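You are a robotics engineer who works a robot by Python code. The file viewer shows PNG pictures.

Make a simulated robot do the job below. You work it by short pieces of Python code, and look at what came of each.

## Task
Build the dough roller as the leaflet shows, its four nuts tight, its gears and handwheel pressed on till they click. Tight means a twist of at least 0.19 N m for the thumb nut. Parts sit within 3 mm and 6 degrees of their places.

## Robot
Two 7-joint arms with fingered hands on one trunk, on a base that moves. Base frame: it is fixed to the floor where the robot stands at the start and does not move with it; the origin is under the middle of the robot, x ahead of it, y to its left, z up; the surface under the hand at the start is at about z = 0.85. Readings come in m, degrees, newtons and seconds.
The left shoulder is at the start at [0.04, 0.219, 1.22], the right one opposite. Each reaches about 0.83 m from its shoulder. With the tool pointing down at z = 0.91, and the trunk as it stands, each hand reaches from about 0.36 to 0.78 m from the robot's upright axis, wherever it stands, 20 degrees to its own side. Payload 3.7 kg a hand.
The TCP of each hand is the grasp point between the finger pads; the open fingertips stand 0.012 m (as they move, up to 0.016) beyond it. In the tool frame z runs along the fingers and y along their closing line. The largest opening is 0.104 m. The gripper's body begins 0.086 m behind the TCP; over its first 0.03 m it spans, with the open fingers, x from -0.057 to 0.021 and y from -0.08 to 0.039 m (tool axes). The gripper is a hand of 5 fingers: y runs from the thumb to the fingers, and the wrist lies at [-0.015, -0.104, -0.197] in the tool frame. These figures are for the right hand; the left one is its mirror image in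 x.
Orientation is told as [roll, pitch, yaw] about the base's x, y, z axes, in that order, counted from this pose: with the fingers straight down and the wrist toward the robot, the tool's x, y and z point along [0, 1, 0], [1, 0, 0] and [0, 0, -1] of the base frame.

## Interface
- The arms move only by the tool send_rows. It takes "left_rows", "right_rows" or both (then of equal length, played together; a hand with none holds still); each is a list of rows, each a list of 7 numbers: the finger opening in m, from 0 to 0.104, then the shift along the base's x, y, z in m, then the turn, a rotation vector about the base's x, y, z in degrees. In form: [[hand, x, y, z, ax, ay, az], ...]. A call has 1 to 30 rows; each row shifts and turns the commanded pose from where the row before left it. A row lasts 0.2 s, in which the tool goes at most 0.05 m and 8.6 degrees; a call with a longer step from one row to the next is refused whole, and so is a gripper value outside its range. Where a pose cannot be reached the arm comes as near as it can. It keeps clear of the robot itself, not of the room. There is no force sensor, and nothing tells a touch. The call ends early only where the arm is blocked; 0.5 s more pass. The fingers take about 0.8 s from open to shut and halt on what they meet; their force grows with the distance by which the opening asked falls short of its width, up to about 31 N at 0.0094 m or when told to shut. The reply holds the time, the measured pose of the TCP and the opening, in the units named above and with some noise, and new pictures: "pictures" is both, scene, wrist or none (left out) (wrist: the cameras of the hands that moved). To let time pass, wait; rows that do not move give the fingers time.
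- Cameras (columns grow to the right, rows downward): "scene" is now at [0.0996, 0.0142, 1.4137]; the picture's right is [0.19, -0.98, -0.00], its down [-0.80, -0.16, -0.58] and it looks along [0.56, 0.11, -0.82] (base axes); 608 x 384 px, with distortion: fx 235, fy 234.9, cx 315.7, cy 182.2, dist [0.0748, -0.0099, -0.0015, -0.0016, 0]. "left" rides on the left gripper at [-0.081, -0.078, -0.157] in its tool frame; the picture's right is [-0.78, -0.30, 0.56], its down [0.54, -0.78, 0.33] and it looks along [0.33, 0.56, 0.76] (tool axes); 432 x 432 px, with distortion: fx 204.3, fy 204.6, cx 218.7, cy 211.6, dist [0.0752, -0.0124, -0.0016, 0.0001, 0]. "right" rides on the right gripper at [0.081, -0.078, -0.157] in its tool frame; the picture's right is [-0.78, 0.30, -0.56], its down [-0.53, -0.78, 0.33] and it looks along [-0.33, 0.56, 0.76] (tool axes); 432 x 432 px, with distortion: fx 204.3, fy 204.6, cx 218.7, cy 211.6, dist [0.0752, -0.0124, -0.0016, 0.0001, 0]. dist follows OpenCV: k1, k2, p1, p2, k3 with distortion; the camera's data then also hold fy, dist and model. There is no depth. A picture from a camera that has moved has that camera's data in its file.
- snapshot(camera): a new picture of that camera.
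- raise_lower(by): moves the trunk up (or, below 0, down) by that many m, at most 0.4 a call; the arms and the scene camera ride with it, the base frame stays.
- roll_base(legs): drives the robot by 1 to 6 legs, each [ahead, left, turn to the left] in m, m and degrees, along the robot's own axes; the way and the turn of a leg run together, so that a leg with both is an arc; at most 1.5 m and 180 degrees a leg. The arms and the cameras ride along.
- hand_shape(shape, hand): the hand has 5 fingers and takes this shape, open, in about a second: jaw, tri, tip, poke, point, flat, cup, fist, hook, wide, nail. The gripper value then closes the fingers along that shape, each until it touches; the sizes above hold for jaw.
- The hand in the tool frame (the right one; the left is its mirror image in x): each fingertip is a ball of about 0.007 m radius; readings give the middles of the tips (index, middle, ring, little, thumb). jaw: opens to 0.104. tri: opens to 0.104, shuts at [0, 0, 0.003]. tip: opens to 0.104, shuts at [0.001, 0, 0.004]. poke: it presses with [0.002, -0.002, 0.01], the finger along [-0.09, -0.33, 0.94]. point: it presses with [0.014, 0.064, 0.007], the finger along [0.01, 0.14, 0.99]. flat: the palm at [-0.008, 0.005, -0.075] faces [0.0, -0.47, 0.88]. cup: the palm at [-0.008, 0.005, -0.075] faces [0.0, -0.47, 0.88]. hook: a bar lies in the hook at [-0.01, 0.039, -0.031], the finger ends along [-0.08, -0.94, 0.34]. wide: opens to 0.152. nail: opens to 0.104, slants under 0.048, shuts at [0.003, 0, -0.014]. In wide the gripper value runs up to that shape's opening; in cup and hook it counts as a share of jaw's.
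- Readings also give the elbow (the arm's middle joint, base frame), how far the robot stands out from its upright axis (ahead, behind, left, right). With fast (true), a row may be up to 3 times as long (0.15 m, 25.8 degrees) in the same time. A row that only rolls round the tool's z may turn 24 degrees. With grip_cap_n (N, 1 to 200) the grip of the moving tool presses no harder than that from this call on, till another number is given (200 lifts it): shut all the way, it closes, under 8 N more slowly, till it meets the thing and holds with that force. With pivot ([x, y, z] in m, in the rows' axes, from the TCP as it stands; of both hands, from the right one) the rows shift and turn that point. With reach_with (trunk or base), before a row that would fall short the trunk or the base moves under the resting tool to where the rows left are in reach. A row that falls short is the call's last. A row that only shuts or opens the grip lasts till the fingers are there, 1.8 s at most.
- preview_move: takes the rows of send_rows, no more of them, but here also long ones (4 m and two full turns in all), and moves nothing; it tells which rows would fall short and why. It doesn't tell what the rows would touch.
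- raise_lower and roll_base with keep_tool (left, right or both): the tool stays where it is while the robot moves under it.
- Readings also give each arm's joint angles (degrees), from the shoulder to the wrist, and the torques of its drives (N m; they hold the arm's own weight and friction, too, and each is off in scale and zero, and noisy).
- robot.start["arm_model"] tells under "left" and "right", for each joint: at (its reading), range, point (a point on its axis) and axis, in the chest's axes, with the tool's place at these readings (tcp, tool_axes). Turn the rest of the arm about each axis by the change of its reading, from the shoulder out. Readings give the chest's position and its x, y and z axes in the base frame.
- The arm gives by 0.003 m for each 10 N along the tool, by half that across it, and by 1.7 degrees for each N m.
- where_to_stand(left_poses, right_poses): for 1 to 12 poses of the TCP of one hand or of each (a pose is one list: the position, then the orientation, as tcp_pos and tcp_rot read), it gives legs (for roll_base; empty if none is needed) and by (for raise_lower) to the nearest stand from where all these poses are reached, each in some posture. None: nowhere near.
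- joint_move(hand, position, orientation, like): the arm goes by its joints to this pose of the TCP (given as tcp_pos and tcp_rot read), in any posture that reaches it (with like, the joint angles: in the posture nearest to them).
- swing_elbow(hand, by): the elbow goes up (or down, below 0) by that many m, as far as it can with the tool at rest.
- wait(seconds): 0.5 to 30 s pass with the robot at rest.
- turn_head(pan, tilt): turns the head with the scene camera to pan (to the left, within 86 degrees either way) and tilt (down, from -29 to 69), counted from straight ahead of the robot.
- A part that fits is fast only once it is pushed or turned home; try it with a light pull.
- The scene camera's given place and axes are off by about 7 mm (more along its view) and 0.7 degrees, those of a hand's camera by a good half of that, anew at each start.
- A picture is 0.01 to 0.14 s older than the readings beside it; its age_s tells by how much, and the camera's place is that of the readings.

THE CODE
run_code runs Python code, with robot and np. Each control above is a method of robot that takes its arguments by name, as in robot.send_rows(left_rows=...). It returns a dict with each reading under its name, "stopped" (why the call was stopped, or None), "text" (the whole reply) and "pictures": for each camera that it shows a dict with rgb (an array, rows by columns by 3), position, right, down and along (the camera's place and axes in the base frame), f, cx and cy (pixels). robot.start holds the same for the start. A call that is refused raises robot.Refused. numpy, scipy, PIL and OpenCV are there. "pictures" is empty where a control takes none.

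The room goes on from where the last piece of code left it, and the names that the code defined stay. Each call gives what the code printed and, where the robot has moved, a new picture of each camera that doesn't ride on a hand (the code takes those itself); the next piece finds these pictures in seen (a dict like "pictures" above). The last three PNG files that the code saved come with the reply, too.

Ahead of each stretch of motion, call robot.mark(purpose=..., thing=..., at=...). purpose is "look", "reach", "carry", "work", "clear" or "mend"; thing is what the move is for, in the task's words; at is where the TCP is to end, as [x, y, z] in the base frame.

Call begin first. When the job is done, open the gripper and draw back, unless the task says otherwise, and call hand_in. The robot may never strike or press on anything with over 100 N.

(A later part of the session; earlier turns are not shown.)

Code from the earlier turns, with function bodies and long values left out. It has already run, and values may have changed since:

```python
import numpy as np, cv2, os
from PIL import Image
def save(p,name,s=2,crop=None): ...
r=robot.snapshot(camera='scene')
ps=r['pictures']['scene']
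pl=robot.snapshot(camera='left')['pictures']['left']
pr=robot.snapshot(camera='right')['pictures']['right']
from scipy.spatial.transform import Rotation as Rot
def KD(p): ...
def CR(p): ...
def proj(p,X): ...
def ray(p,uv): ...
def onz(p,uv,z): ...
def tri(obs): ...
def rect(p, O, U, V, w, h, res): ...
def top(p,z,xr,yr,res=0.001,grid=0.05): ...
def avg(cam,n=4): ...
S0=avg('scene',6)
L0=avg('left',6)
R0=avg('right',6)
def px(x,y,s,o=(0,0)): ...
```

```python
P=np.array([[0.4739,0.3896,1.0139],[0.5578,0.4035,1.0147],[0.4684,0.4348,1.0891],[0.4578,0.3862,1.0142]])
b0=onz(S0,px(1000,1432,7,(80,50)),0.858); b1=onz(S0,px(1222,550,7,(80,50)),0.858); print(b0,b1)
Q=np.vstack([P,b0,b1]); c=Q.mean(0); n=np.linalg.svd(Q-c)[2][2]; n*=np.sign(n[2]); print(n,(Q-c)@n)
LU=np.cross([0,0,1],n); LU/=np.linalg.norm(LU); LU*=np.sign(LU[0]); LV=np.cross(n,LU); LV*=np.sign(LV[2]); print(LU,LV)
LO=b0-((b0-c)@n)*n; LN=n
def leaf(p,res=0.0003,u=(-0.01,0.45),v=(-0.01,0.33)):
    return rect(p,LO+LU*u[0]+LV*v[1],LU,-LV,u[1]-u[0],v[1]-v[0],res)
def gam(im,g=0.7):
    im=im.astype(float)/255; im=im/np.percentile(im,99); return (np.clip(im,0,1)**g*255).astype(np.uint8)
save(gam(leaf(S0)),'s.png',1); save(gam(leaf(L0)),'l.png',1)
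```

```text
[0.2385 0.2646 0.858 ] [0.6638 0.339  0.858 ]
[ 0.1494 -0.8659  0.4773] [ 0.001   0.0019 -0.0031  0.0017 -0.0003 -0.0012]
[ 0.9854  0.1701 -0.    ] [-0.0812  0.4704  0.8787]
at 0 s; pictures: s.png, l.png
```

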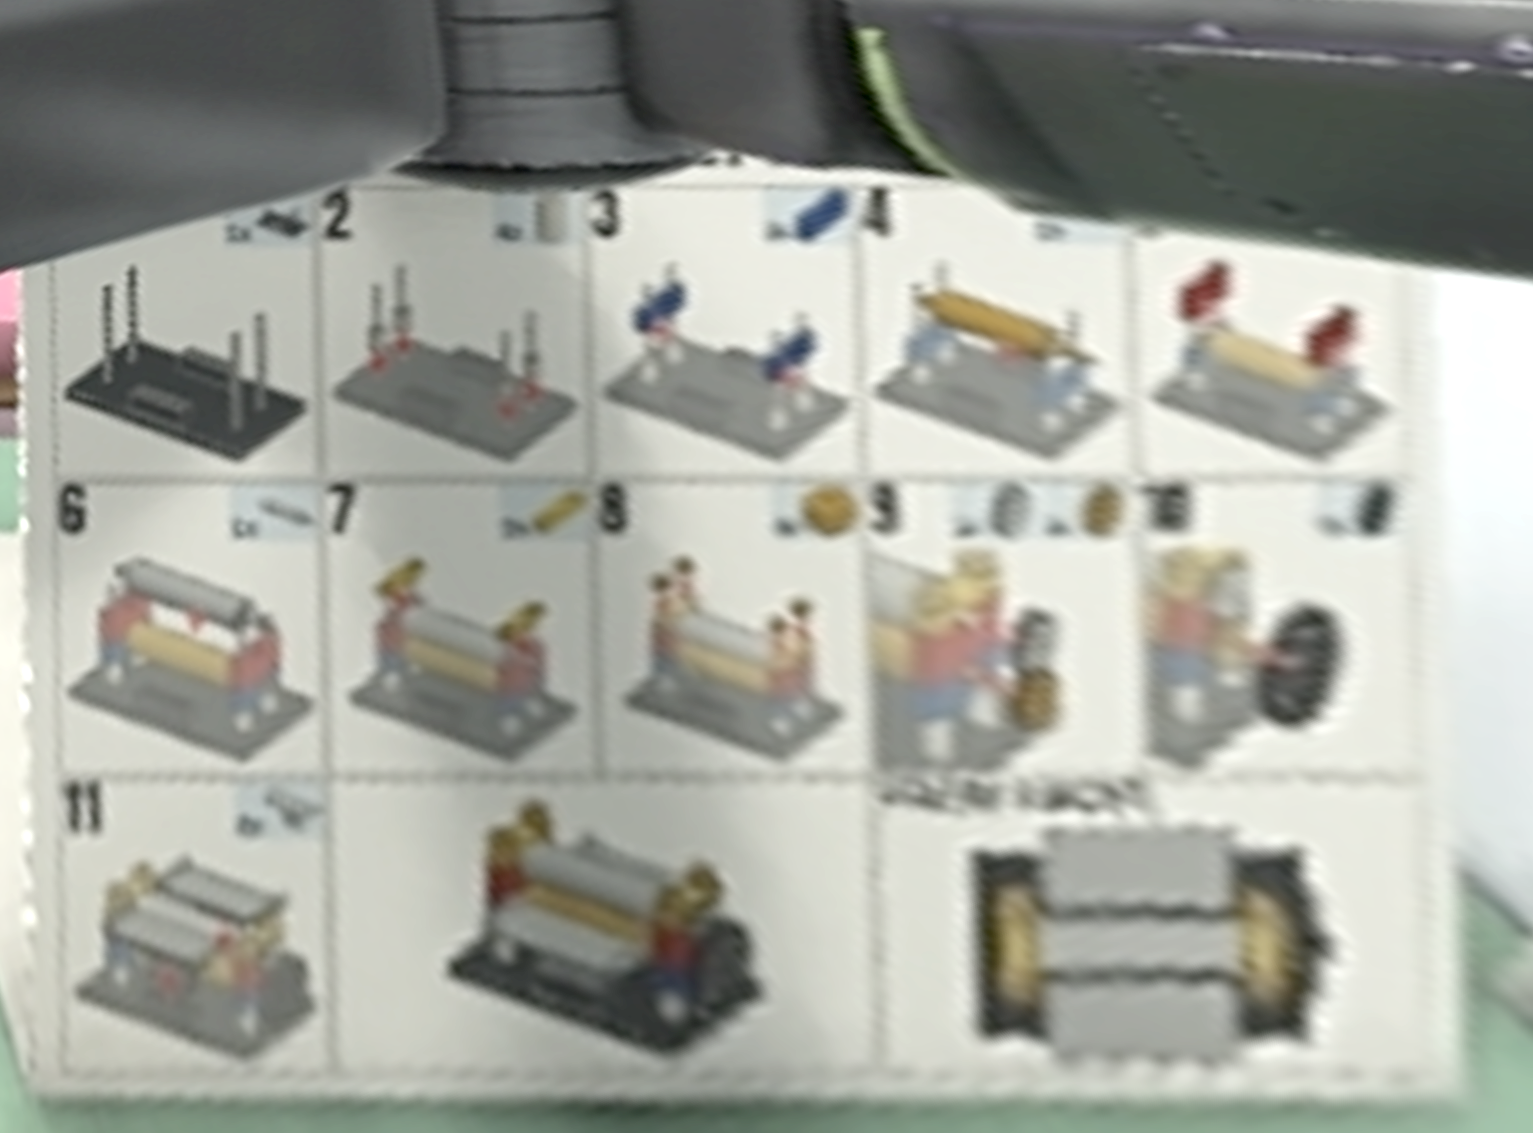

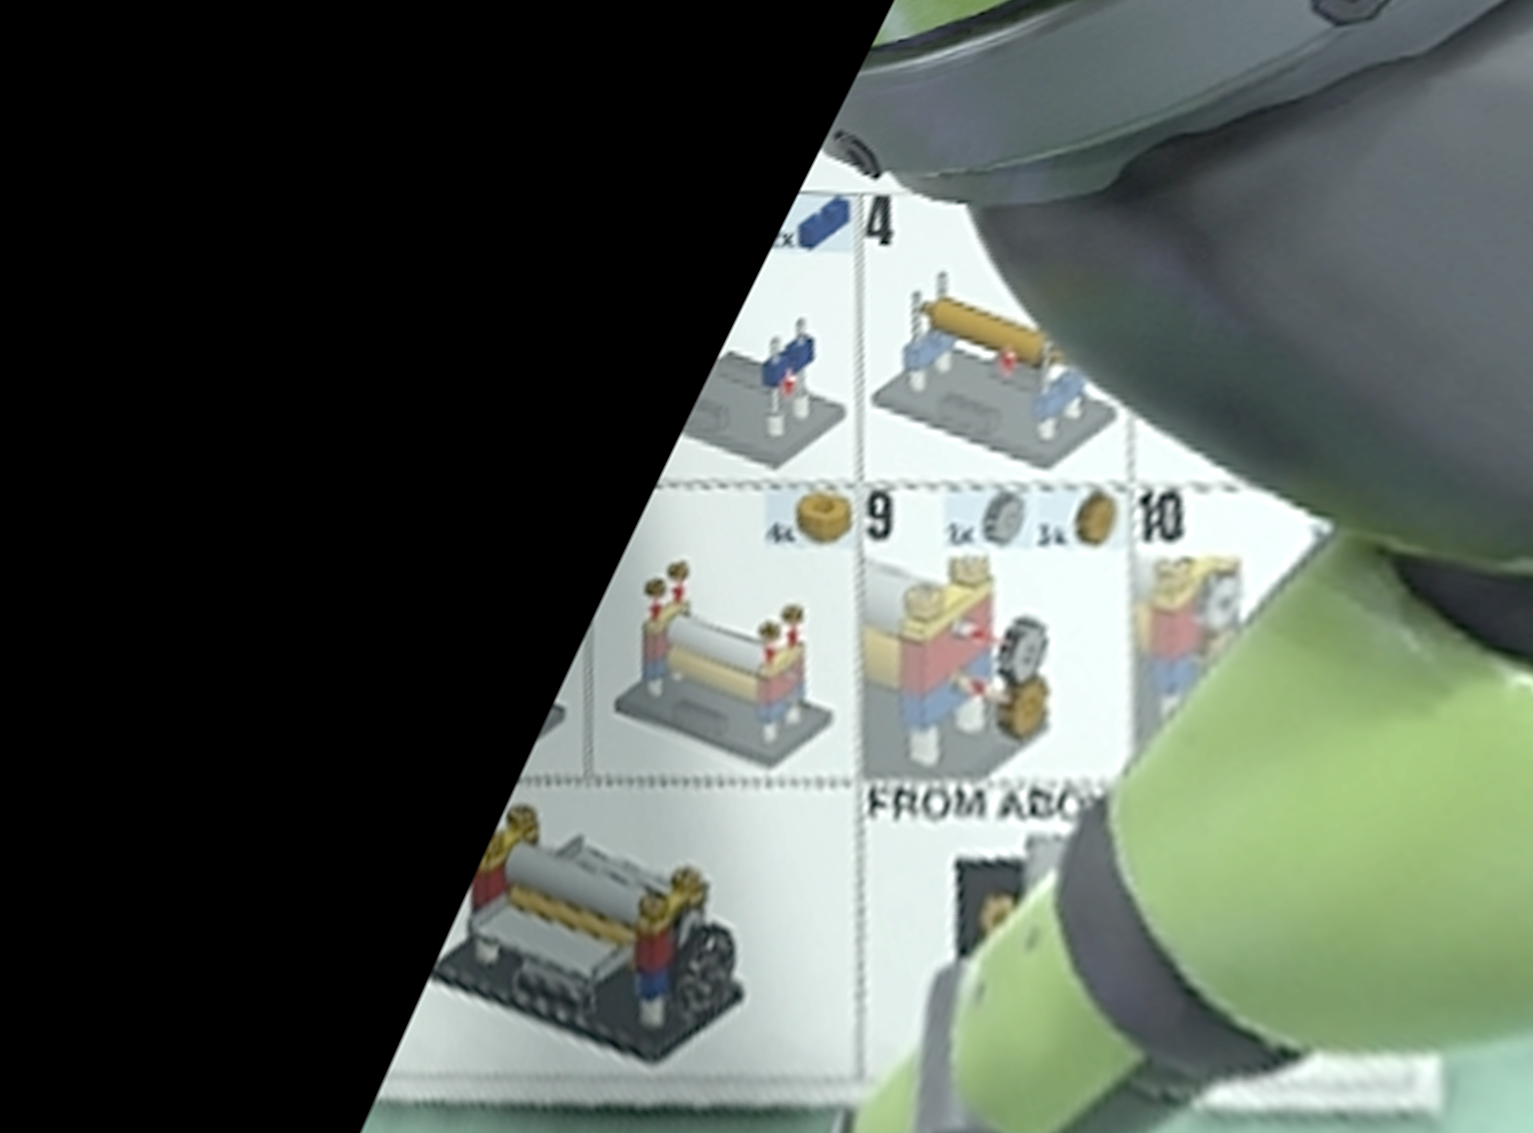

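```python
import time
print([m for m in dir(robot) if not m.startswith('_')])
r=robot.preview_move(right_rows=[[0.05,0,0.13,-0.15,0,0,0]])
print(r)
r=robot.preview_move(right_rows=[[0.05,0.08,0.47,-0.05,0,0,40]])
print(r['text'])
print(robot.snapshot(camera='left')['text'])
print({k:v for k,v in L0.items() if k!='rgb'}); print({k:v for k,v in R0.items() if k!='rgb'})
print(os.cpu_count())
```

```text
['Refused', 'start']
{'stopped': None, 'text': 'every row is in reach\nright fingertips at the last pose, as now bent (base frame): [[0.525, -0.133, 0.954], [0.526, -0.15, 0.953], [0.525, -0.167, 0.957], [0.523, -0.182, 0.976], [0.408, -0.139, 0.955]]', 'every row is in reach': '', 'right fingertips at the last pose, as now bent (base frame)': [[0.525, -0.133, 0.954], [0.526, -0.15, 0.953], [0.525, -0.167, 0.957], [0.523, -0.182, 0.976], [0.408, -0.139, 0.955]], 'pictures': {}}
right hand would fall short: row 1 (row 1: the arm would meet the other arm; short by 0.06 m and 5.0 degrees; the last pose is in reach with the trunk moved by -0.15 m; with reach_with the robot looks for a place from which the rows are in reach)
right fingertips at the last pose, as now bent (base frame): [[0.587, 0.243, 1.054], [0.599, 0.23, 1.053], [0.61, 0.217, 1.057], [0.618, 0.204, 1.076], [0.501, 0.163, 1.055]]
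taken
{'position': array([0.4486, 0.0569, 1.2932]), 'right': array([-0.2971, -0.7762, -0.5561]), 'down': array([-0.7768,  0.5352, -0.3321]), 'along': array([ 0.5553,  0.3333, -0.7619]), 'f': 204.3, 'cx': 218.7, 'cy': 211.6, 'fy': 204.6, 'dist': array([ 0.0752, -0.0124, -0.0016,  0.0001,  0.    ]), 'model': 'radial', 'age_s': 0.082, 'spread': array([0., 0., 0.])}
{'position': array([ 0.3889, -0.1874,  1.2626]), 'right': array([ 0.2969, -0.7765,  0.5557]), 'down': array([-0.7772, -0.5347, -0.3317]), 'along': array([ 0.5547, -0.3334, -0.7623]), 'f': 204.3, 'cx': 218.7, 'cy': 211.6, 'fy': 204.6, 'dist': array([ 0.0752, -0.0124, -0.0016,  0.0001,  0.    ]), 'model': 'radial', 'age_s': 0.097, 'spread': array([0., 0., 0.])}
2
at 0 s; pictures: scene
```

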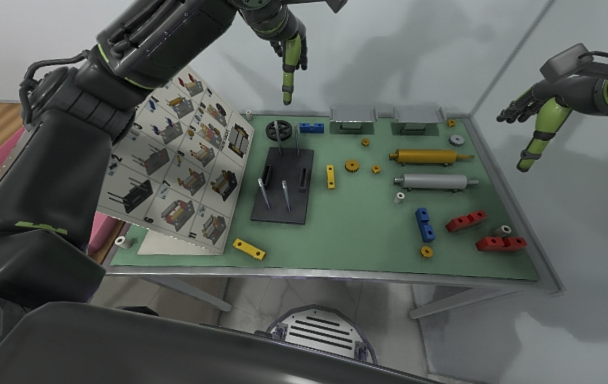

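```python
from scipy.optimize import least_squares
AM=robot.start['arm_model']
RT0=np.array([[0,1,0],[1,0,0],[0,0,-1.]]).T
def rpy2R(rpy): return Rot.from_euler('xyz',rpy,degrees=True).as_matrix()@RT0
def R2rpy(R): return Rot.from_matrix(R@RT0.T).as_euler('xyz',degrees=True)
def rv(v): return Rot.from_rotvec(np.array(v,float),degrees=True).as_matrix()
def rod(a,t):
    K=np.array([[0,-a[2],a[1]],[a[2],0,-a[0]],[-a[1],a[0],0]]); return np.eye(3)+np.sin(t)*K+(1-np.cos(t))*K@K
for h in AM:
    m=AM[h]; m['A']=np.array(m['axis']); m['A']/=np.linalg.norm(m['A'],axis=1)[:,None]; m['P']=np.array(m['point']); m['q0']=np.array(m['at']); m['rg']=np.array(m['range'])
    U,_,Vt=np.linalg.svd(np.array(m['tool_axes']).T); m['R0']=U@Vt
def fk(h,q,chest=(np.array([0.0038,0.0003,1.2205]),np.eye(3))):
    m=AM[h]; R=chest[1].copy(); t=np.array(chest[0],float); Ps=[];As=[]
    for i in range(7):
        Ps.append(R@m['P'][i]+t); As.append(R@m['A'][i])
        Ri=rod(m['A'][i],np.radians(q[i]-m['q0'][i])); t=t+R@(m['P'][i]-Ri@m['P'][i]); R=R@Ri
    return R@np.array(m['tcp'])+t,R@m['R0'],np.array(Ps),np.array(As)
def chest_at(x=0,y=0,th=0,z=1.2205): return (np.array([x,y,z])+rv([0,0,th])@np.array([0.0038,0,0]),rv([0,0,th]))
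def ik(h,p,R,q0,chest=None,elb=None,it=60):
    chest=chest or chest_at(); m=AM[h]; q=np.array(q0,float)
    for k in range(it):
        pp,RR,Ps,As=fk(h,q,chest)
        e=np.r_[p-pp,0.3*Rot.from_matrix(R@RR.T).as_rotvec()]
        J=np.vstack([np.cross(As,pp-Ps).T,0.3*As.T])
        if elb is not None:
            Je=np.cross(As,Ps[3]-Ps).T; Je[:,3:]=0
            e=np.r_[e,0.03*(np.array(elb)-Ps[3])]; J=np.vstack([J,0.03*Je])
        free=np.ones(7,bool)
        for _ in range(3):
            Jf=J*free; dq=np.degrees(np.linalg.solve(Jf.T@Jf+1e-5*np.eye(7),Jf.T@e))
            hit=((q<=m['rg'][:,0]+1e-6)&(dq<0))|((q>=m['rg'][:,1]-1e-6)&(dq>0))
            if not (hit&free).any(): break
            free&=~hit
        s=np.abs(dq).max(); dq*=min(1,12/max(s,1e-9))
        q=np.clip(q+dq,m['rg'][:,0],m['rg'][:,1])
        if s<0.02: break
    pp,RR,Ps,As=fk(h,q,chest)
    return q,np.linalg.norm(p-pp),np.degrees(np.linalg.norm(Rot.from_matrix(R@RR.T).as_rotvec())),Ps
for h in AM:
    p,R,Ps,As=fk(h,robot.start[h+'_joint angles']); print(p,R2rpy(R),Ps[3],Ps[5])
print('wall-floor',onz(S0,px(1240,900,3),0),onz(S0,px(1285,1112,3),0))
print('table corner FR',onz(S0,px(1690,875,3),0.85),'BR',onz(S0,px(1412,348,3),0.85),'BL',onz(S0,px(735,343,3),0.85))
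print('mat FR',onz(S0,px(1615,840,3),0.853),'FL',onz(S0,px(333,795,3),0.853),'BR',onz(S0,px(1385,356,3),0.853))
print('corner line',tri([(S0,px(1412,348,3)),(R0,px(478,345,2))]))
for nm,p,a in (('S',S0,px(1600,80,3)),('R',R0,px(800,95,2))):
    print(nm,[onz(p,a,z) for z in (1.0,1.1,1.2)])
save(S0,'s.png',9,(320,90,480,160)); save(L0,'l.png',8,(250,20,432,220)); save(R0,'r.png',7,(0,10,240,210))
```

```text
[0.5239 0.1388 1.1406] [-0.0249 -0.2247  0.0411] [0.3116 0.3824 1.1876] [0.4187 0.1539 1.3374]
[ 0.4656 -0.2683  1.11  ] [-0.0201 -0.271  -0.047 ] [ 0.2405 -0.4172  1.0747] [ 0.3601 -0.2832  1.3067]
wall-floor [ 0.4215 -0.4512  0.    ] [ 0.1429 -0.4988  0.    ]
table corner FR [ 0.3124 -0.473   0.85  ] BR [ 0.8727 -0.3881  0.85  ] BL [0.7354 0.4012 0.85  ]
mat FR [ 0.3253 -0.4304  0.853 ] FL [0.1759 0.4973 0.853 ] BR [ 0.8494 -0.3546  0.853 ]
corner line (array([ 0.8294, -0.3689,  0.8785]), [array([0.6, 0.9]), array([-0.1, -1.2])])
S [array([ 1.1952, -0.5579,  1.    ]), array([ 0.9303, -0.4196,  1.1   ]), array([ 0.6655, -0.2813,  1.2   ])]
R [array([ 6.6416, -2.7951,  1.    ]), array([ 4.2606, -1.8021,  1.1   ]), array([ 1.8795, -0.809 ,  1.2   ])]
at 0 s; pictures: s.png, l.png, r.png
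```

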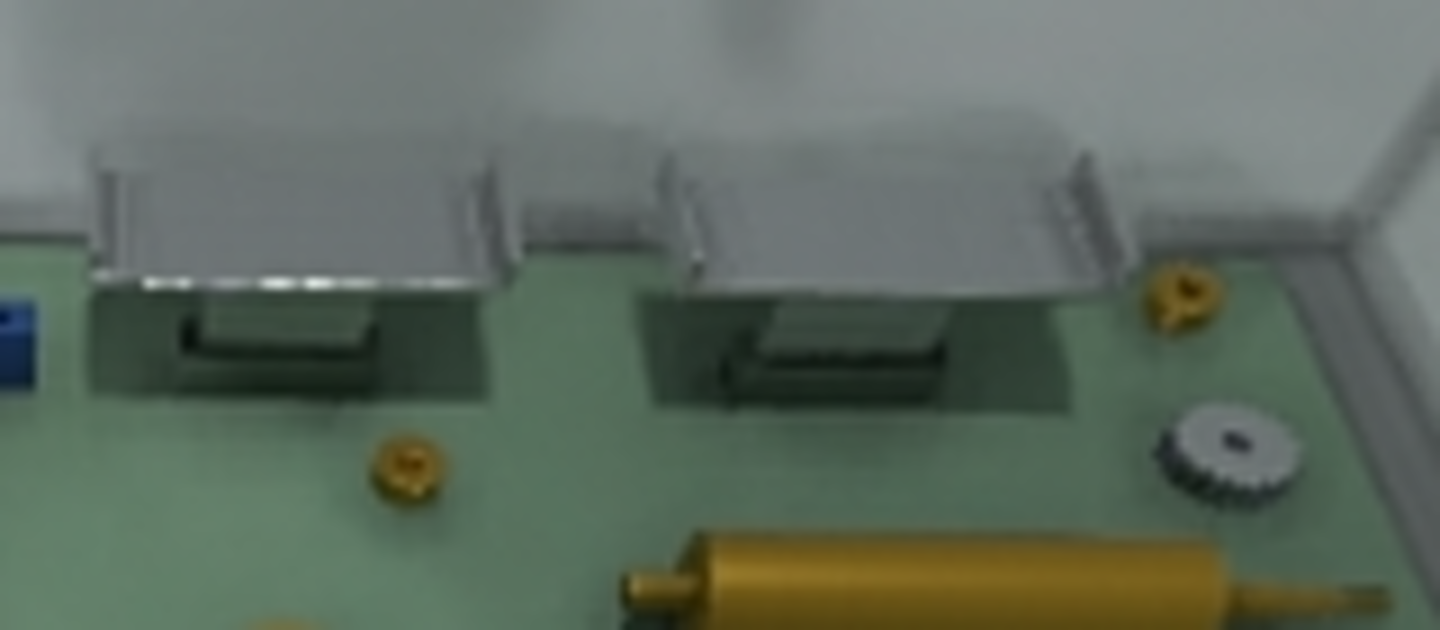

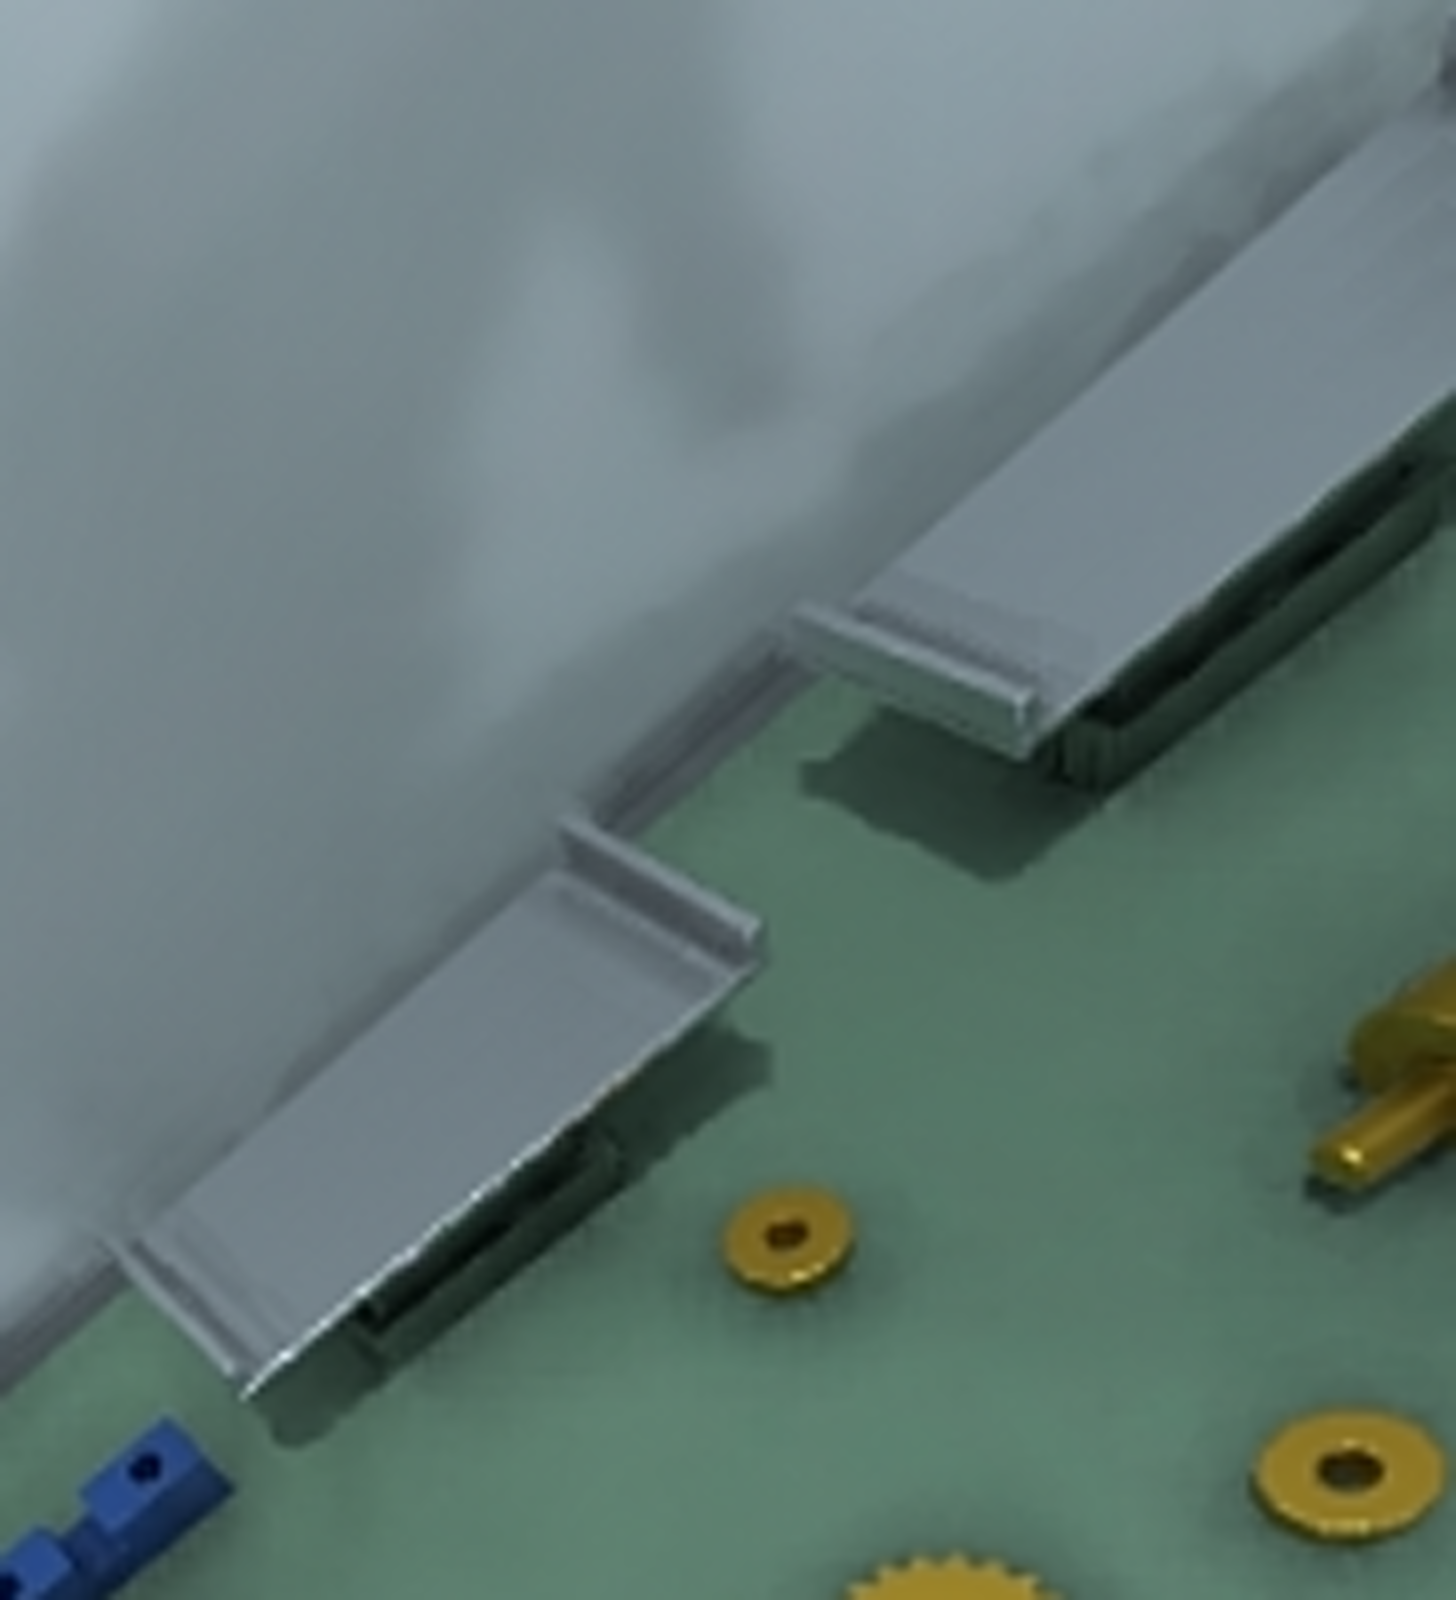

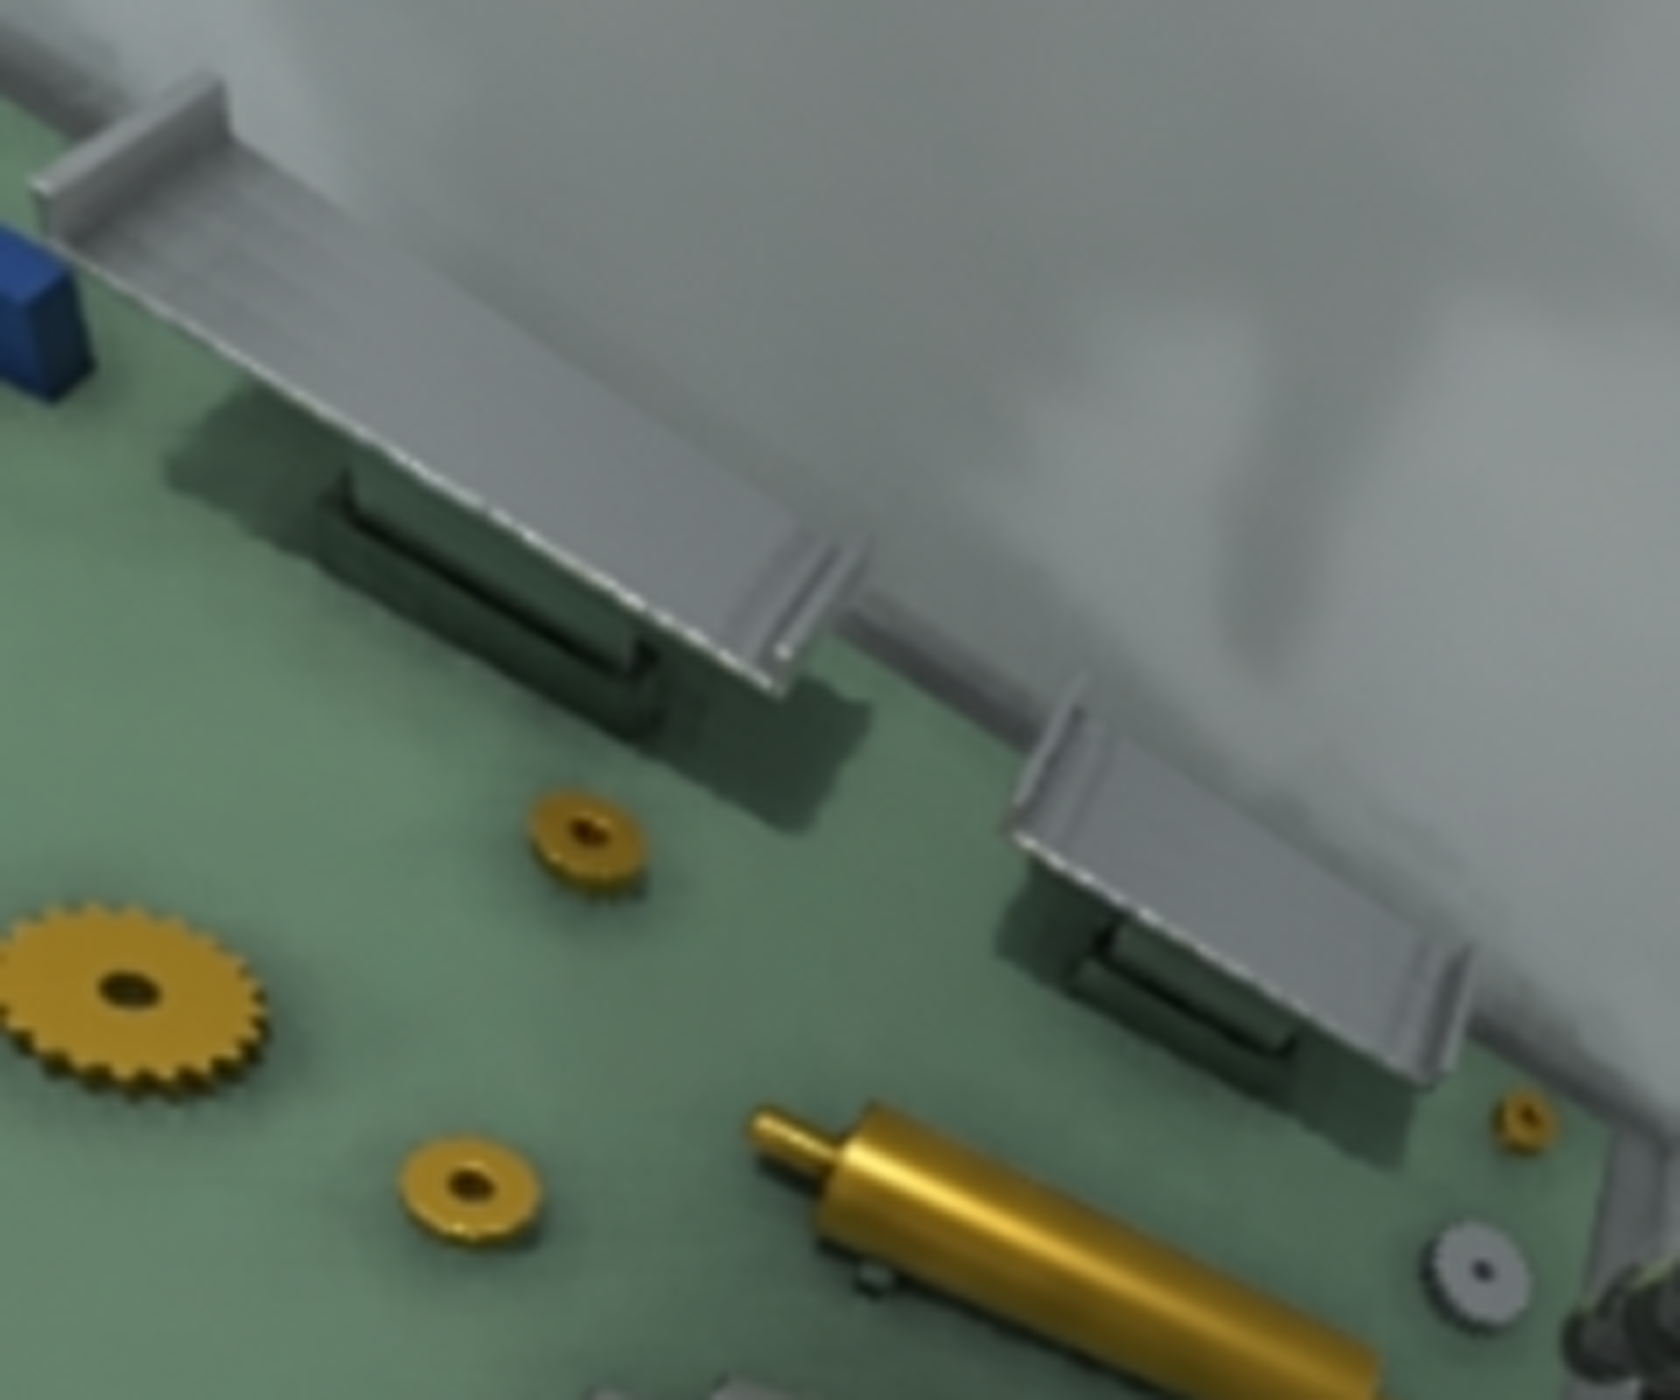

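```python
TH=9.7; RTB=rv([0,0,TH])
def T(u,v,z): return RTB@np.array([u,v,z],float)
def UV(X): return np.asarray(X,float)@RTB
def TR(yaw=0,tilt=0,pitch=0):
    # yaw in table frame; tilt about the closing axis (tool y), pitch about tool x (positive: fingers point forward)
    return rv([0,0,TH+yaw])@rv([0,-pitch,0])@rv([tilt,0,0])@RT0
def rodv(a,t):
    K=np.array([[0,-a[2],a[1]],[a[2],0,-a[0]],[-a[1],a[0],0]]); return np.eye(3)+np.sin(t)[:,None,None]*K+(1-np.cos(t))[:,None,None]*(K@K)
def ang1(a,p,q):
    p=p-(p@a)[...,None]*a; q=q-(q@a)[...,None]*a
    return np.arctan2(np.cross(p,q)@a,(p*q).sum(-1))
def dec3(A,R):
    a1,a2,a3=A; v=R@a3; c=v@a1
    x=a1@a3-(a1@a2)*(a2@a3); y=a1@np.cross(a2,a3); k=c-(a1@a2)*(a2@a3); ph=np.arctan2(y,x); d=np.arccos(np.clip(k/np.hypot(x,y),-1,1)); out=[]
    for t2 in (ph+d,ph-d):
        R2=rodv(a2,t2); t1=ang1(a1,R2@a3,v); R3=np.swapaxes(rodv(a1,t1)@R2,1,2)@R
        t3=ang1(a3,np.tile(a2,(len(R),1)),R3@a2); out.append(np.degrees(np.c_[t1,t2,t3]))
    return out
def wrap(q,rg):
    mid=rg.mean(1); return (q-mid+180)%360-180+mid
def postures(h,p,R,chest,n=120):
    m=AM[h]; A=m['A'];P=m['P']; S=P[1]; W0=P[5]
    pc=chest[1].T@(p-chest[0]); Rc=chest[1].T@R; Rd=Rc@m['R0'].T; W=pc+Rd@(W0-np.array(m['tcp']))
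    t=np.radians(np.linspace(2,144,143)-m['q0'][3]); Ws=rodv(A[3],t)@(W0-P[3])+P[3]; D=np.linalg.norm(Ws-S,axis=1); d=np.linalg.norm(W-S)
    i0=np.argmax(D)
    if d>D.max() or d<D.min(): return None
    t4=np.interp(d,D[i0:][::-1],t[i0:][::-1]); R4=rod(A[3],t4); w=R4@(W0-P[3])+P[3]-S
    e=(W-S)/d; w/=np.linalg.norm(w); ax=np.cross(w,e); Ra=rod(ax/np.linalg.norm(ax),np.arctan2(np.linalg.norm(ax),w@e))
    Rs=rodv(e,np.linspace(-np.pi,np.pi,n,endpoint=False))@Ra; Rw=np.swapaxes(Rs@R4,1,2)@Rd; E=(Rs@(P[3]-S)+S)@chest[1].T+chest[0]
    Q=[];EE=[]
    for a in dec3(A[:3],Rs):
        for b in dec3(A[4:],Rw):
            q=wrap(np.c_[a,np.full(n,np.degrees(t4)),b]+m['q0'],m['rg']); ok=((q>=m['rg'][:,0])&(q<=m['rg'][:,1])).all(1); Q.append(q[ok]); EE.append(E[ok])
    Q=np.vstack(Q)
    if not len(Q): return None
    return Q,np.vstack(EE),chest[1]@S+chest[0],chest[1]@W+chest[0]
LW,LH=0.435,0.318
def d_leaf(X):
    Y=X-LO; a=Y@LU; b=Y@LV; c=Y@LN
    return np.sqrt(np.maximum(0,np.maximum(-a,a-LW))**2+np.maximum(0,np.maximum(-b,b-LH))**2+c**2)
def d_room(X):
    Y=UV(X); dt=np.hypot(np.maximum(0,0.228-Y[...,0]),np.maximum(0,Y[...,2]-0.855))
    return np.stack([d_leaf(X),Y[...,1]+0.516,0.795-Y[...,0],dt],-1)
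def arm_clear(S,E,W):
    s=np.linspace(0,1,9)[:,None,None]
    c1=d_room(S+(E-S)*s)-0.062; c2=d_room(E+(W-E)*s)-(0.062-0.017*s)
    return np.minimum(c1.min(0),c2.min(0))
def stand(u,v,hd=0,z=1.2205):
    X=T(u,v,0); return chest_at(X[0],X[1],TH+hd,z)
def rep(h,p,R,chest,name=''):
    o=postures(h,p,R,chest)
    if o is None: print(name,'none'); return
    Q,E,S,W=o; c=arm_clear(S,E,W).min(1); ok=c>0.01; Eu=UV(E); sg=1 if h=='left' else -1
    body=((E-chest[0])@chest[1])[:,1]*sg>0.10
    k=ok&body; 
    if not k.any(): print(name,'n',len(Q),'no clear; best',c[body].max() if body.any() else None); return
    i=np.argmax(np.where(body,c,-1)); zs=np.sort(Eu[k,2]); gaps=[(round(a,2),round(b,2)) for a,b in zip(zs[:-1],zs[1:]) if b-a>0.03]
    print(name,'elbow z all %.2f..%.2f clear %.2f..%.2f'%(Eu[body,2].min(),Eu[body,2].max(),zs[0],zs[-1]),gaps,'best %.3f'%c[i],Eu[i].round(2),Q[i].round(0))
o=postures('right',np.array([0.4656,-0.2683,1.11]),rpy2R([0,-0.3,0]),chest_at()); print(len(o[0]),fk('right',o[0][0])[0])
for st in [(0,0,-9.7),(0,0.05,0),(0,0.12,0),(-0.08,0.05,0)]:
    ch=stand(*st); print('=== stand',st)
    rep('right',T(0.431,-0.217,0.88),TR(0),ch,'R spA')
    for y in (0,60,90): rep('right',T(0.32,-0.43,0.88),TR(y),ch,'R spB %d'%y)
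    rep('right',T(0.39,0.07,1.03),TR(0),ch,'R studNR'); rep('right',T(0.57,0.07,1.03),TR(0),ch,'R studFR'); rep('right',T(0.57,0.12,1.03),TR(0),ch,'R studFL')
    rep('right',T(0.48,0.095,1.0),TR(-90),ch,'R roller -90'); rep('right',T(0.48,0.095,1.0),TR(90),ch,'R roller 90')
    for y in (0,-45,-90): rep('left',T(0.767,0.246,0.88),TR(y),ch,'L spC %d'%y)
    for y in (0,45,90): rep('left',T(0.304,0.445,0.88),TR(y),ch,'L spD %d'%y)
    rep('left',T(0.39,0.12,1.03),TR(0),ch,'L studNL'); rep('left',T(0.39,0.12,0.89),TR(0),ch,'L studNL low'); rep('left',T(0.57,0.12,1.03),TR(0),ch,'L studFL'); rep('left',T(0.57,0.12,.89),TR(0),ch,'L studFL low')
```

```text
88 [ 0.4656 -0.2682  1.11  ]
=== stand (0, 0, -9.7)
R spA elbow z all 0.91..1.30 clear 0.91..1.30 [(np.float64(1.02), np.float64(1.26))] best 0.089 [ 0.09 -0.36  0.95] [ 19.  24. -28. 117.  16. -87.  27.]
R spB 0 elbow z all 0.91..1.37 clear 0.91..1.37 [(np.float64(1.02), np.float64(1.12)), (np.float64(1.34), np.float64(1.37))] best 0.026 [ 0.3  -0.3   1.32] [110.   2. 141. 120. 130.  64.  32.]
R spB 60 n 150 no clear; best -0.05698634106504115
R spB 90 n 100 no clear; best -0.06348327733228216
R studNR elbow z all 1.11..1.44 clear 1.11..1.44 [] best 0.232 [ 0.22 -0.14  1.44] [ 138.  -18. -124.  107.  -93.   46.  -64.]
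R studFR elbow z all 1.11..1.34 clear 1.11..1.34 [] best 0.232 [ 0.29 -0.16  1.34] [ 115.  -18. -128.   64.  -84.   49. -104.]
R studFL n 44 no clear; best None
R roller -90 none
R roller 90 elbow z all 1.07..1.34 clear 1.07..1.34 [] best 0.232 [ 0.29 -0.16  1.34] [ 117.  -18. -146.   65.   18.   41.   97.]
L spC 0 elbow z all 1.10..1.18 clear 1.10..1.18 [] best 0.024 [0.39 0.2  1.17] [ 82.   5. 124.  24.  78.  35. 153.]
L spC -45 none
L spC -90 none
L spD 0 elbow z all 0.91..1.37 clear 0.91..1.37 [] best 0.088 [-0.09  0.47  1.15] [ 107.  136. -127.  126. -120.   41. -171.]
L spD 45 elbow z all 0.90..1.36 clear 0.90..1.36 [] best 0.026 [-0.06  0.46  1.09] [ 122.  137. -140.  136. -159.   75. -111.]
L spD 90 n 155 no clear; best -0.04394115802725321
L studNL none
L studNL low elbow z all 0.90..1.28 clear 0.90..1.28 [(np.float64(0.97), np.float64(1.23))] best 0.104 [0.04 0.1  0.92] [ -7. -20.   0. 138. -20. -91.  -7.]
L studFL elbow z all 0.99..1.39 clear 0.99..1.39 [(np.float64(1.02), np.float64(1.21))] best 0.149 [0.32 0.33 1.39] [ 131.   33. -146.  107. -108.   44.  -91.]
L studFL low elbow z all 0.94..1.30 clear 0.94..1.30 [(np.float64(0.96), np.float64(1.23))] best 0.092 [0.37 0.31 1.3 ] [ 109.   30. -146.  101. -134.   42.  -70.]
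=== stand (0, 0.05, 0)
R spA elbow z all 0.91..1.34 clear 0.91..1.34 [(np.float64(1.08), np.float64(1.24))] best 0.109 [ 0.28 -0.34  1.34] [-58. 146.   9. 123.   9. -38. 138.]
R spB 0 elbow z all 0.91..1.37 clear 0.91..1.37 [] best 0.026 [ 0.26 -0.35  1.35] [-56. 147. -42. 116. 117.  51.  19.]
R spB 60 n 182 no clear; best -0.05698634106504126
R spB 90 n 120 no clear; best -0.06348327733228205
R studNR elbow z all 1.14..1.48 clear 1.14..1.48 [] best 0.276 [ 0.18 -0.05  1.48] [ 154.  -19. -141.  122.  -97.   26.  -48.]
R studFR elbow z all 1.04..1.40 clear 1.04..1.40 [] best 0.277 [ 0.3  -0.12  1.4 ] [ 127.   -8. -145.   84.  -81.   35.  -93.]
R studFL elbow z all 1.06..1.39 clear 1.06..1.39 [] best 0.233 [ 0.29 -0.07  1.39] [ 126.  -16. -146.   76.  -71.   36.  -97.]
R roller -90 elbow z all 1.24..1.27 clear 1.24..1.27 [] best 0.135 [ 0.33 -0.05  1.27] [ 101.  -18. -116.   54.  -78.  108.  -25.]
R roller 90 elbow z all 1.02..1.37 clear 1.02..1.37 [] best 0.255 [ 0.32 -0.17  1.37] [ 121.    3. -145.   83.   10.   33.   97.]
L spC 0 none
L spC -45 none
L spC -90 none
L spD 0 elbow z all 0.90..1.37 clear 0.90..1.37 [] best 0.088 [-0.06  0.57  1.17] [ 110.  113. -139.  132. -140.   42. -140.]
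L spD 45 elbow z all 0.90..1.36 clear 0.90..1.36 [] best 0.026 [-0.01  0.56  1.1 ] [ -33.   65.    6.  138. -162.   86.  -93.]
L spD 90 n 62 no clear; best -0.04394115802725321
L studNL elbow z all 1.12..1.48 clear 1.21..1.48 [] best 0.203 [0.22 0.26 1.48] [ 148.    1. -146.  133. -117.   36.  -46.]
L studNL low elbow z all 0.91..1.34 clear 0.91..1.34 [(np.float64(0.95), np.float64(1.23))] best 0.124 [0.34 0.28 1.34] [ 114.    4. -147.  127. -142.   58.  -35.]
L studFL elbow z all 1.02..1.40 clear 1.02..1.40 [(np.float64(1.02), np.float64(1.22))] best 0.161 [0.3 0.3 1.4] [ 128.    8. -145.   94.  -94.   36.  -92.]
L studFL low elbow z all 0.96..1.30 clear 0.96..1.30 [(np.float64(0.97), np.float64(1.22))] best 0.100 [0.35 0.3  1.3 ] [ 107.    7. -145.   88. -121.   37.  -73.]
=== stand (0, 0.12, 0)
R spA elbow z all 0.91..1.36 clear 0.91..1.36 [] best 0.177 [ 0.26 -0.28  1.36] [-54. 146.  -6. 118. -13. -30. 158.]
R spB 0 elbow z all 0.93..1.35 clear 0.93..1.35 [] best 0.026 [ 0.33 -0.18  1.13] [ 74.  12. 107. 102. 141.  98.  62.]
R spB 60 n 169 no clear; best -0.05698634106504115
R spB 90 n 98 no clear; best -0.06348327733228205
R studNR elbow z all 1.12..1.49 clear 1.12..1.49 [] best 0.276 [ 0.21 -0.06  1.49] [ 151.   -6. -146.  131. -114.   31.  -42.]
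R studFR elbow z all 1.02..1.41 clear 1.02..1.41 [] best 0.277 [ 0.3  -0.11  1.41] [ 128.    4. -146.   92.  -91.   34.  -92.]
R studFL elbow z all 1.03..1.40 clear 1.03..1.40 [] best 0.233 [ 0.33 -0.13  1.34] [ 114.    9. -123.   87. -103.   55.  -94.]
R roller -90 elbow z all 1.25..1.36 clear 1.25..1.36 [] best 0.135 [0.3  0.01 1.36] [ 121.  -19. -145.   71.  -49.   84.  -30.]
R roller 90 elbow z all 1.01..1.37 clear 1.01..1.37 [] best 0.255 [ 0.31 -0.16  1.37] [ 121.   14. -146.   89.    2.   34.   96.]
L spC 0 none
L spC -45 none
L spC -90 none
L spD 0 elbow z all 0.91..1.36 clear 0.91..1.36 [] best 0.088 [-0.07  0.51  0.98] [ -29.   32.   20.  140. -148.   76. -167.]
L spD 45 elbow z all 0.91..1.33 clear 0.91..1.33 [(np.float64(1.23), np.float64(1.29))] best 0.026 [-0.02  0.5   0.95] [ -17.   30.   -2.  143.   -4. -103.   59.]
L spD 90 n 31 no clear; best -0.043941158027253166
L studNL elbow z all 1.14..1.48 clear 1.20..1.48 [] best 0.192 [0.18 0.23 1.48] [ 155.  -18. -144.  125. -102.   24.  -44.]
L studNL low elbow z all 0.91..1.36 clear 0.91..1.36 [(np.float64(0.93), np.float64(1.22))] best 0.139 [0.31 0.24 1.36] [ 121.  -16. -147.  119. -130.   48.  -26.]
L studFL elbow z all 1.03..1.40 clear 1.03..1.40 [(np.float64(1.03), np.float64(1.21))] best 0.152 [0.3 0.3 1.4] [ 128.   -6. -147.   87.  -82.   34.  -93.]
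L studFL low elbow z all 0.97..1.30 clear 0.98..1.30 [(np.float64(0.98), np.float64(1.22))] best 0.088 [0.35 0.3  1.3 ] [ 107.   -5. -146.   81. -111.   37.  -73.]
=== stand (-0.08, 0.05, 0)
R spA elbow z all 0.93..1.32 clear 0.93..1.32 [] best 0.177 [ 0.25 -0.06  1.3 ] [109. -22. 146. 106. 140.  42.  63.]
R spB 0 elbow z all 0.93..1.36 clear 0.93..1.36 [] best 0.026 [ 0.18 -0.35  1.35] [-56. 147. -31. 105. 115.  37.  27.]
R spB 60 n 169 no clear; best -0.05698634106504115
R spB 90 n 110 no clear; best -0.06348327733228216
R studNR elbow z all 0.99..1.45 clear 0.99..1.45 [(np.float64(0.99), np.float64(1.06))] best 0.276 [ 0.16 -0.08  1.45] [ 143.  -14. -147.  107.  -89.   28.  -67.]
R studFR elbow z all 1.09..1.34 clear 1.09..1.34 [] best 0.277 [ 0.28 -0.17  1.23] [  92.    4.  -92.   58. -119.   69. -119.]
R studFL elbow z all 1.13..1.32 clear 1.13..1.32 [] best 0.233 [ 0.27 -0.12  1.22] [  89.   -6.  -87.   48. -123.   70. -122.]
R roller -90 none
R roller 90 elbow z all 1.08..1.31 clear 1.08..1.31 [] best 0.255 [ 0.26 -0.15  1.31] [ 110.   -2. -146.   56.    6.   49.   99.]
L spC 0 none
L spC -45 none
L spC -90 none
L spD 0 elbow z all 0.91..1.37 clear 0.91..1.37 [] best 0.088 [-0.03  0.59  1.21] [  92.   91. -123.  121. -140.   37. -124.]
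L spD 45 elbow z all 0.91..1.36 clear 0.91..1.36 [] best 0.026 [-0.02  0.55  1.08] [   1.   65.  -18.  125. -157.   88.  -96.]
L spD 90 n 72 no clear; best -0.04394115802725321
L studNL elbow z all 1.04..1.45 clear 1.20..1.45 [] best 0.196 [0.18 0.3  1.45] [ 139.    7. -146.  117. -108.   36.  -67.]
L studNL low elbow z all 0.92..1.33 clear 0.92..1.33 [(np.float64(1.02), np.float64(1.22))] best 0.114 [0.03 0.15 0.94] [ 11. -21. -11. 112. -24. -88.   2.]
L studFL elbow z all 1.07..1.36 clear 1.07..1.36 [(np.float64(1.08), np.float64(1.21))] best 0.172 [0.25 0.28 1.36] [ 119.    3. -146.   70.  -75.   35. -117.]
L studFL low elbow z all 1.01..1.27 clear 1.01..1.27 [(np.float64(1.02), np.float64(1.2))] best 0.100 [0.28 0.27 1.27] [ 101.    2. -147.   64.  -96.   29. -100.]
at 0 s; pictures: none, as the robot has not moved
```

```python
LOG=[]; ST=dict(robot.start)
def upd(r):
    global ST
    if 'left_tcp_pos' in r: ST=r; LOG.append({k:v for k,v in r.items() if k not in('pictures',)})
    if r.get('stopped'): print('STOPPED',r['stopped'])
    return r
robot.mark(purpose='reach',thing='spacer',at=[0.462,-0.142,0.885])
r=upd(robot.hand_shape(shape='tri',hand='right')); print(r['text'])
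S1=avg('scene',3); R1=avg('right',3)
save(S1,'s.png',7,(470,20,608,200)); save(R1,'r.png',4,(180,130,432,432))
```

```text
t: 0.9
left_tcp_pos: [0.5273, 0.1377, 1.1369]
left_tcp_rot: [0.1, 0.2, 0.0]
left_finger_gap: 0.1035
left_shape: jaw
left_fingertips: [[-0.0051, 0.0577, 0.003], [0.0107, 0.0592, 0.0038], [0.0279, 0.0603, 0.0008], [0.0431, 0.0567, -0.0193], [0.0001, -0.0599, 0.002]]
left_joint angles: [80.4, 33.7, -54.9, 105.5, 54.6, -103.0, 55.6]
left_joint torques: [13.28, -0.68, 3.26, -0.1, -0.92, 0.34, 0.17]
left_elbow: [0.3138, 0.38, 1.1879]
right_tcp_pos: [0.4675, -0.2697, 1.1053]
right_tcp_rot: [0.0, 0.1, -0.1]
right_finger_gap: 0.102
right_shape: tri
right_fingertips: [[0.0087, 0.0581, 0.0028], [-0.0093, 0.0589, 0.0044], [-0.0253, -0.0063, -0.0531], [-0.0375, -0.008, -0.0551], [-0.0008, -0.0593, 0.0017]]
right_joint angles: [49.1, 39.7, -14.2, 120.6, 46.5, -115.2, 32.7]
right_joint torques: [11.01, 3.05, 3.5, 2.47, -0.31, 0.7, 0.12]
right_elbow: [0.2413, -0.4177, 1.0715]
trunk travel left (down, up): [-0.457, 0.014]
robot x, y, heading: [-0.0015, 0.0018, -0.2]
stands out: [0.602, 0.3, 0.456, 0.495]
chest position: [0.0038, 0.0003, 1.2205]
chest axes: [[1.0, 0.0, -0.0027], [0.0, 1.0, 0.0005], [0.0027, -0.0005, 1.0]]
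head pan, tilt: [11.1, 54.7]
at 1 s; pictures: scene, s.png, r.png
```

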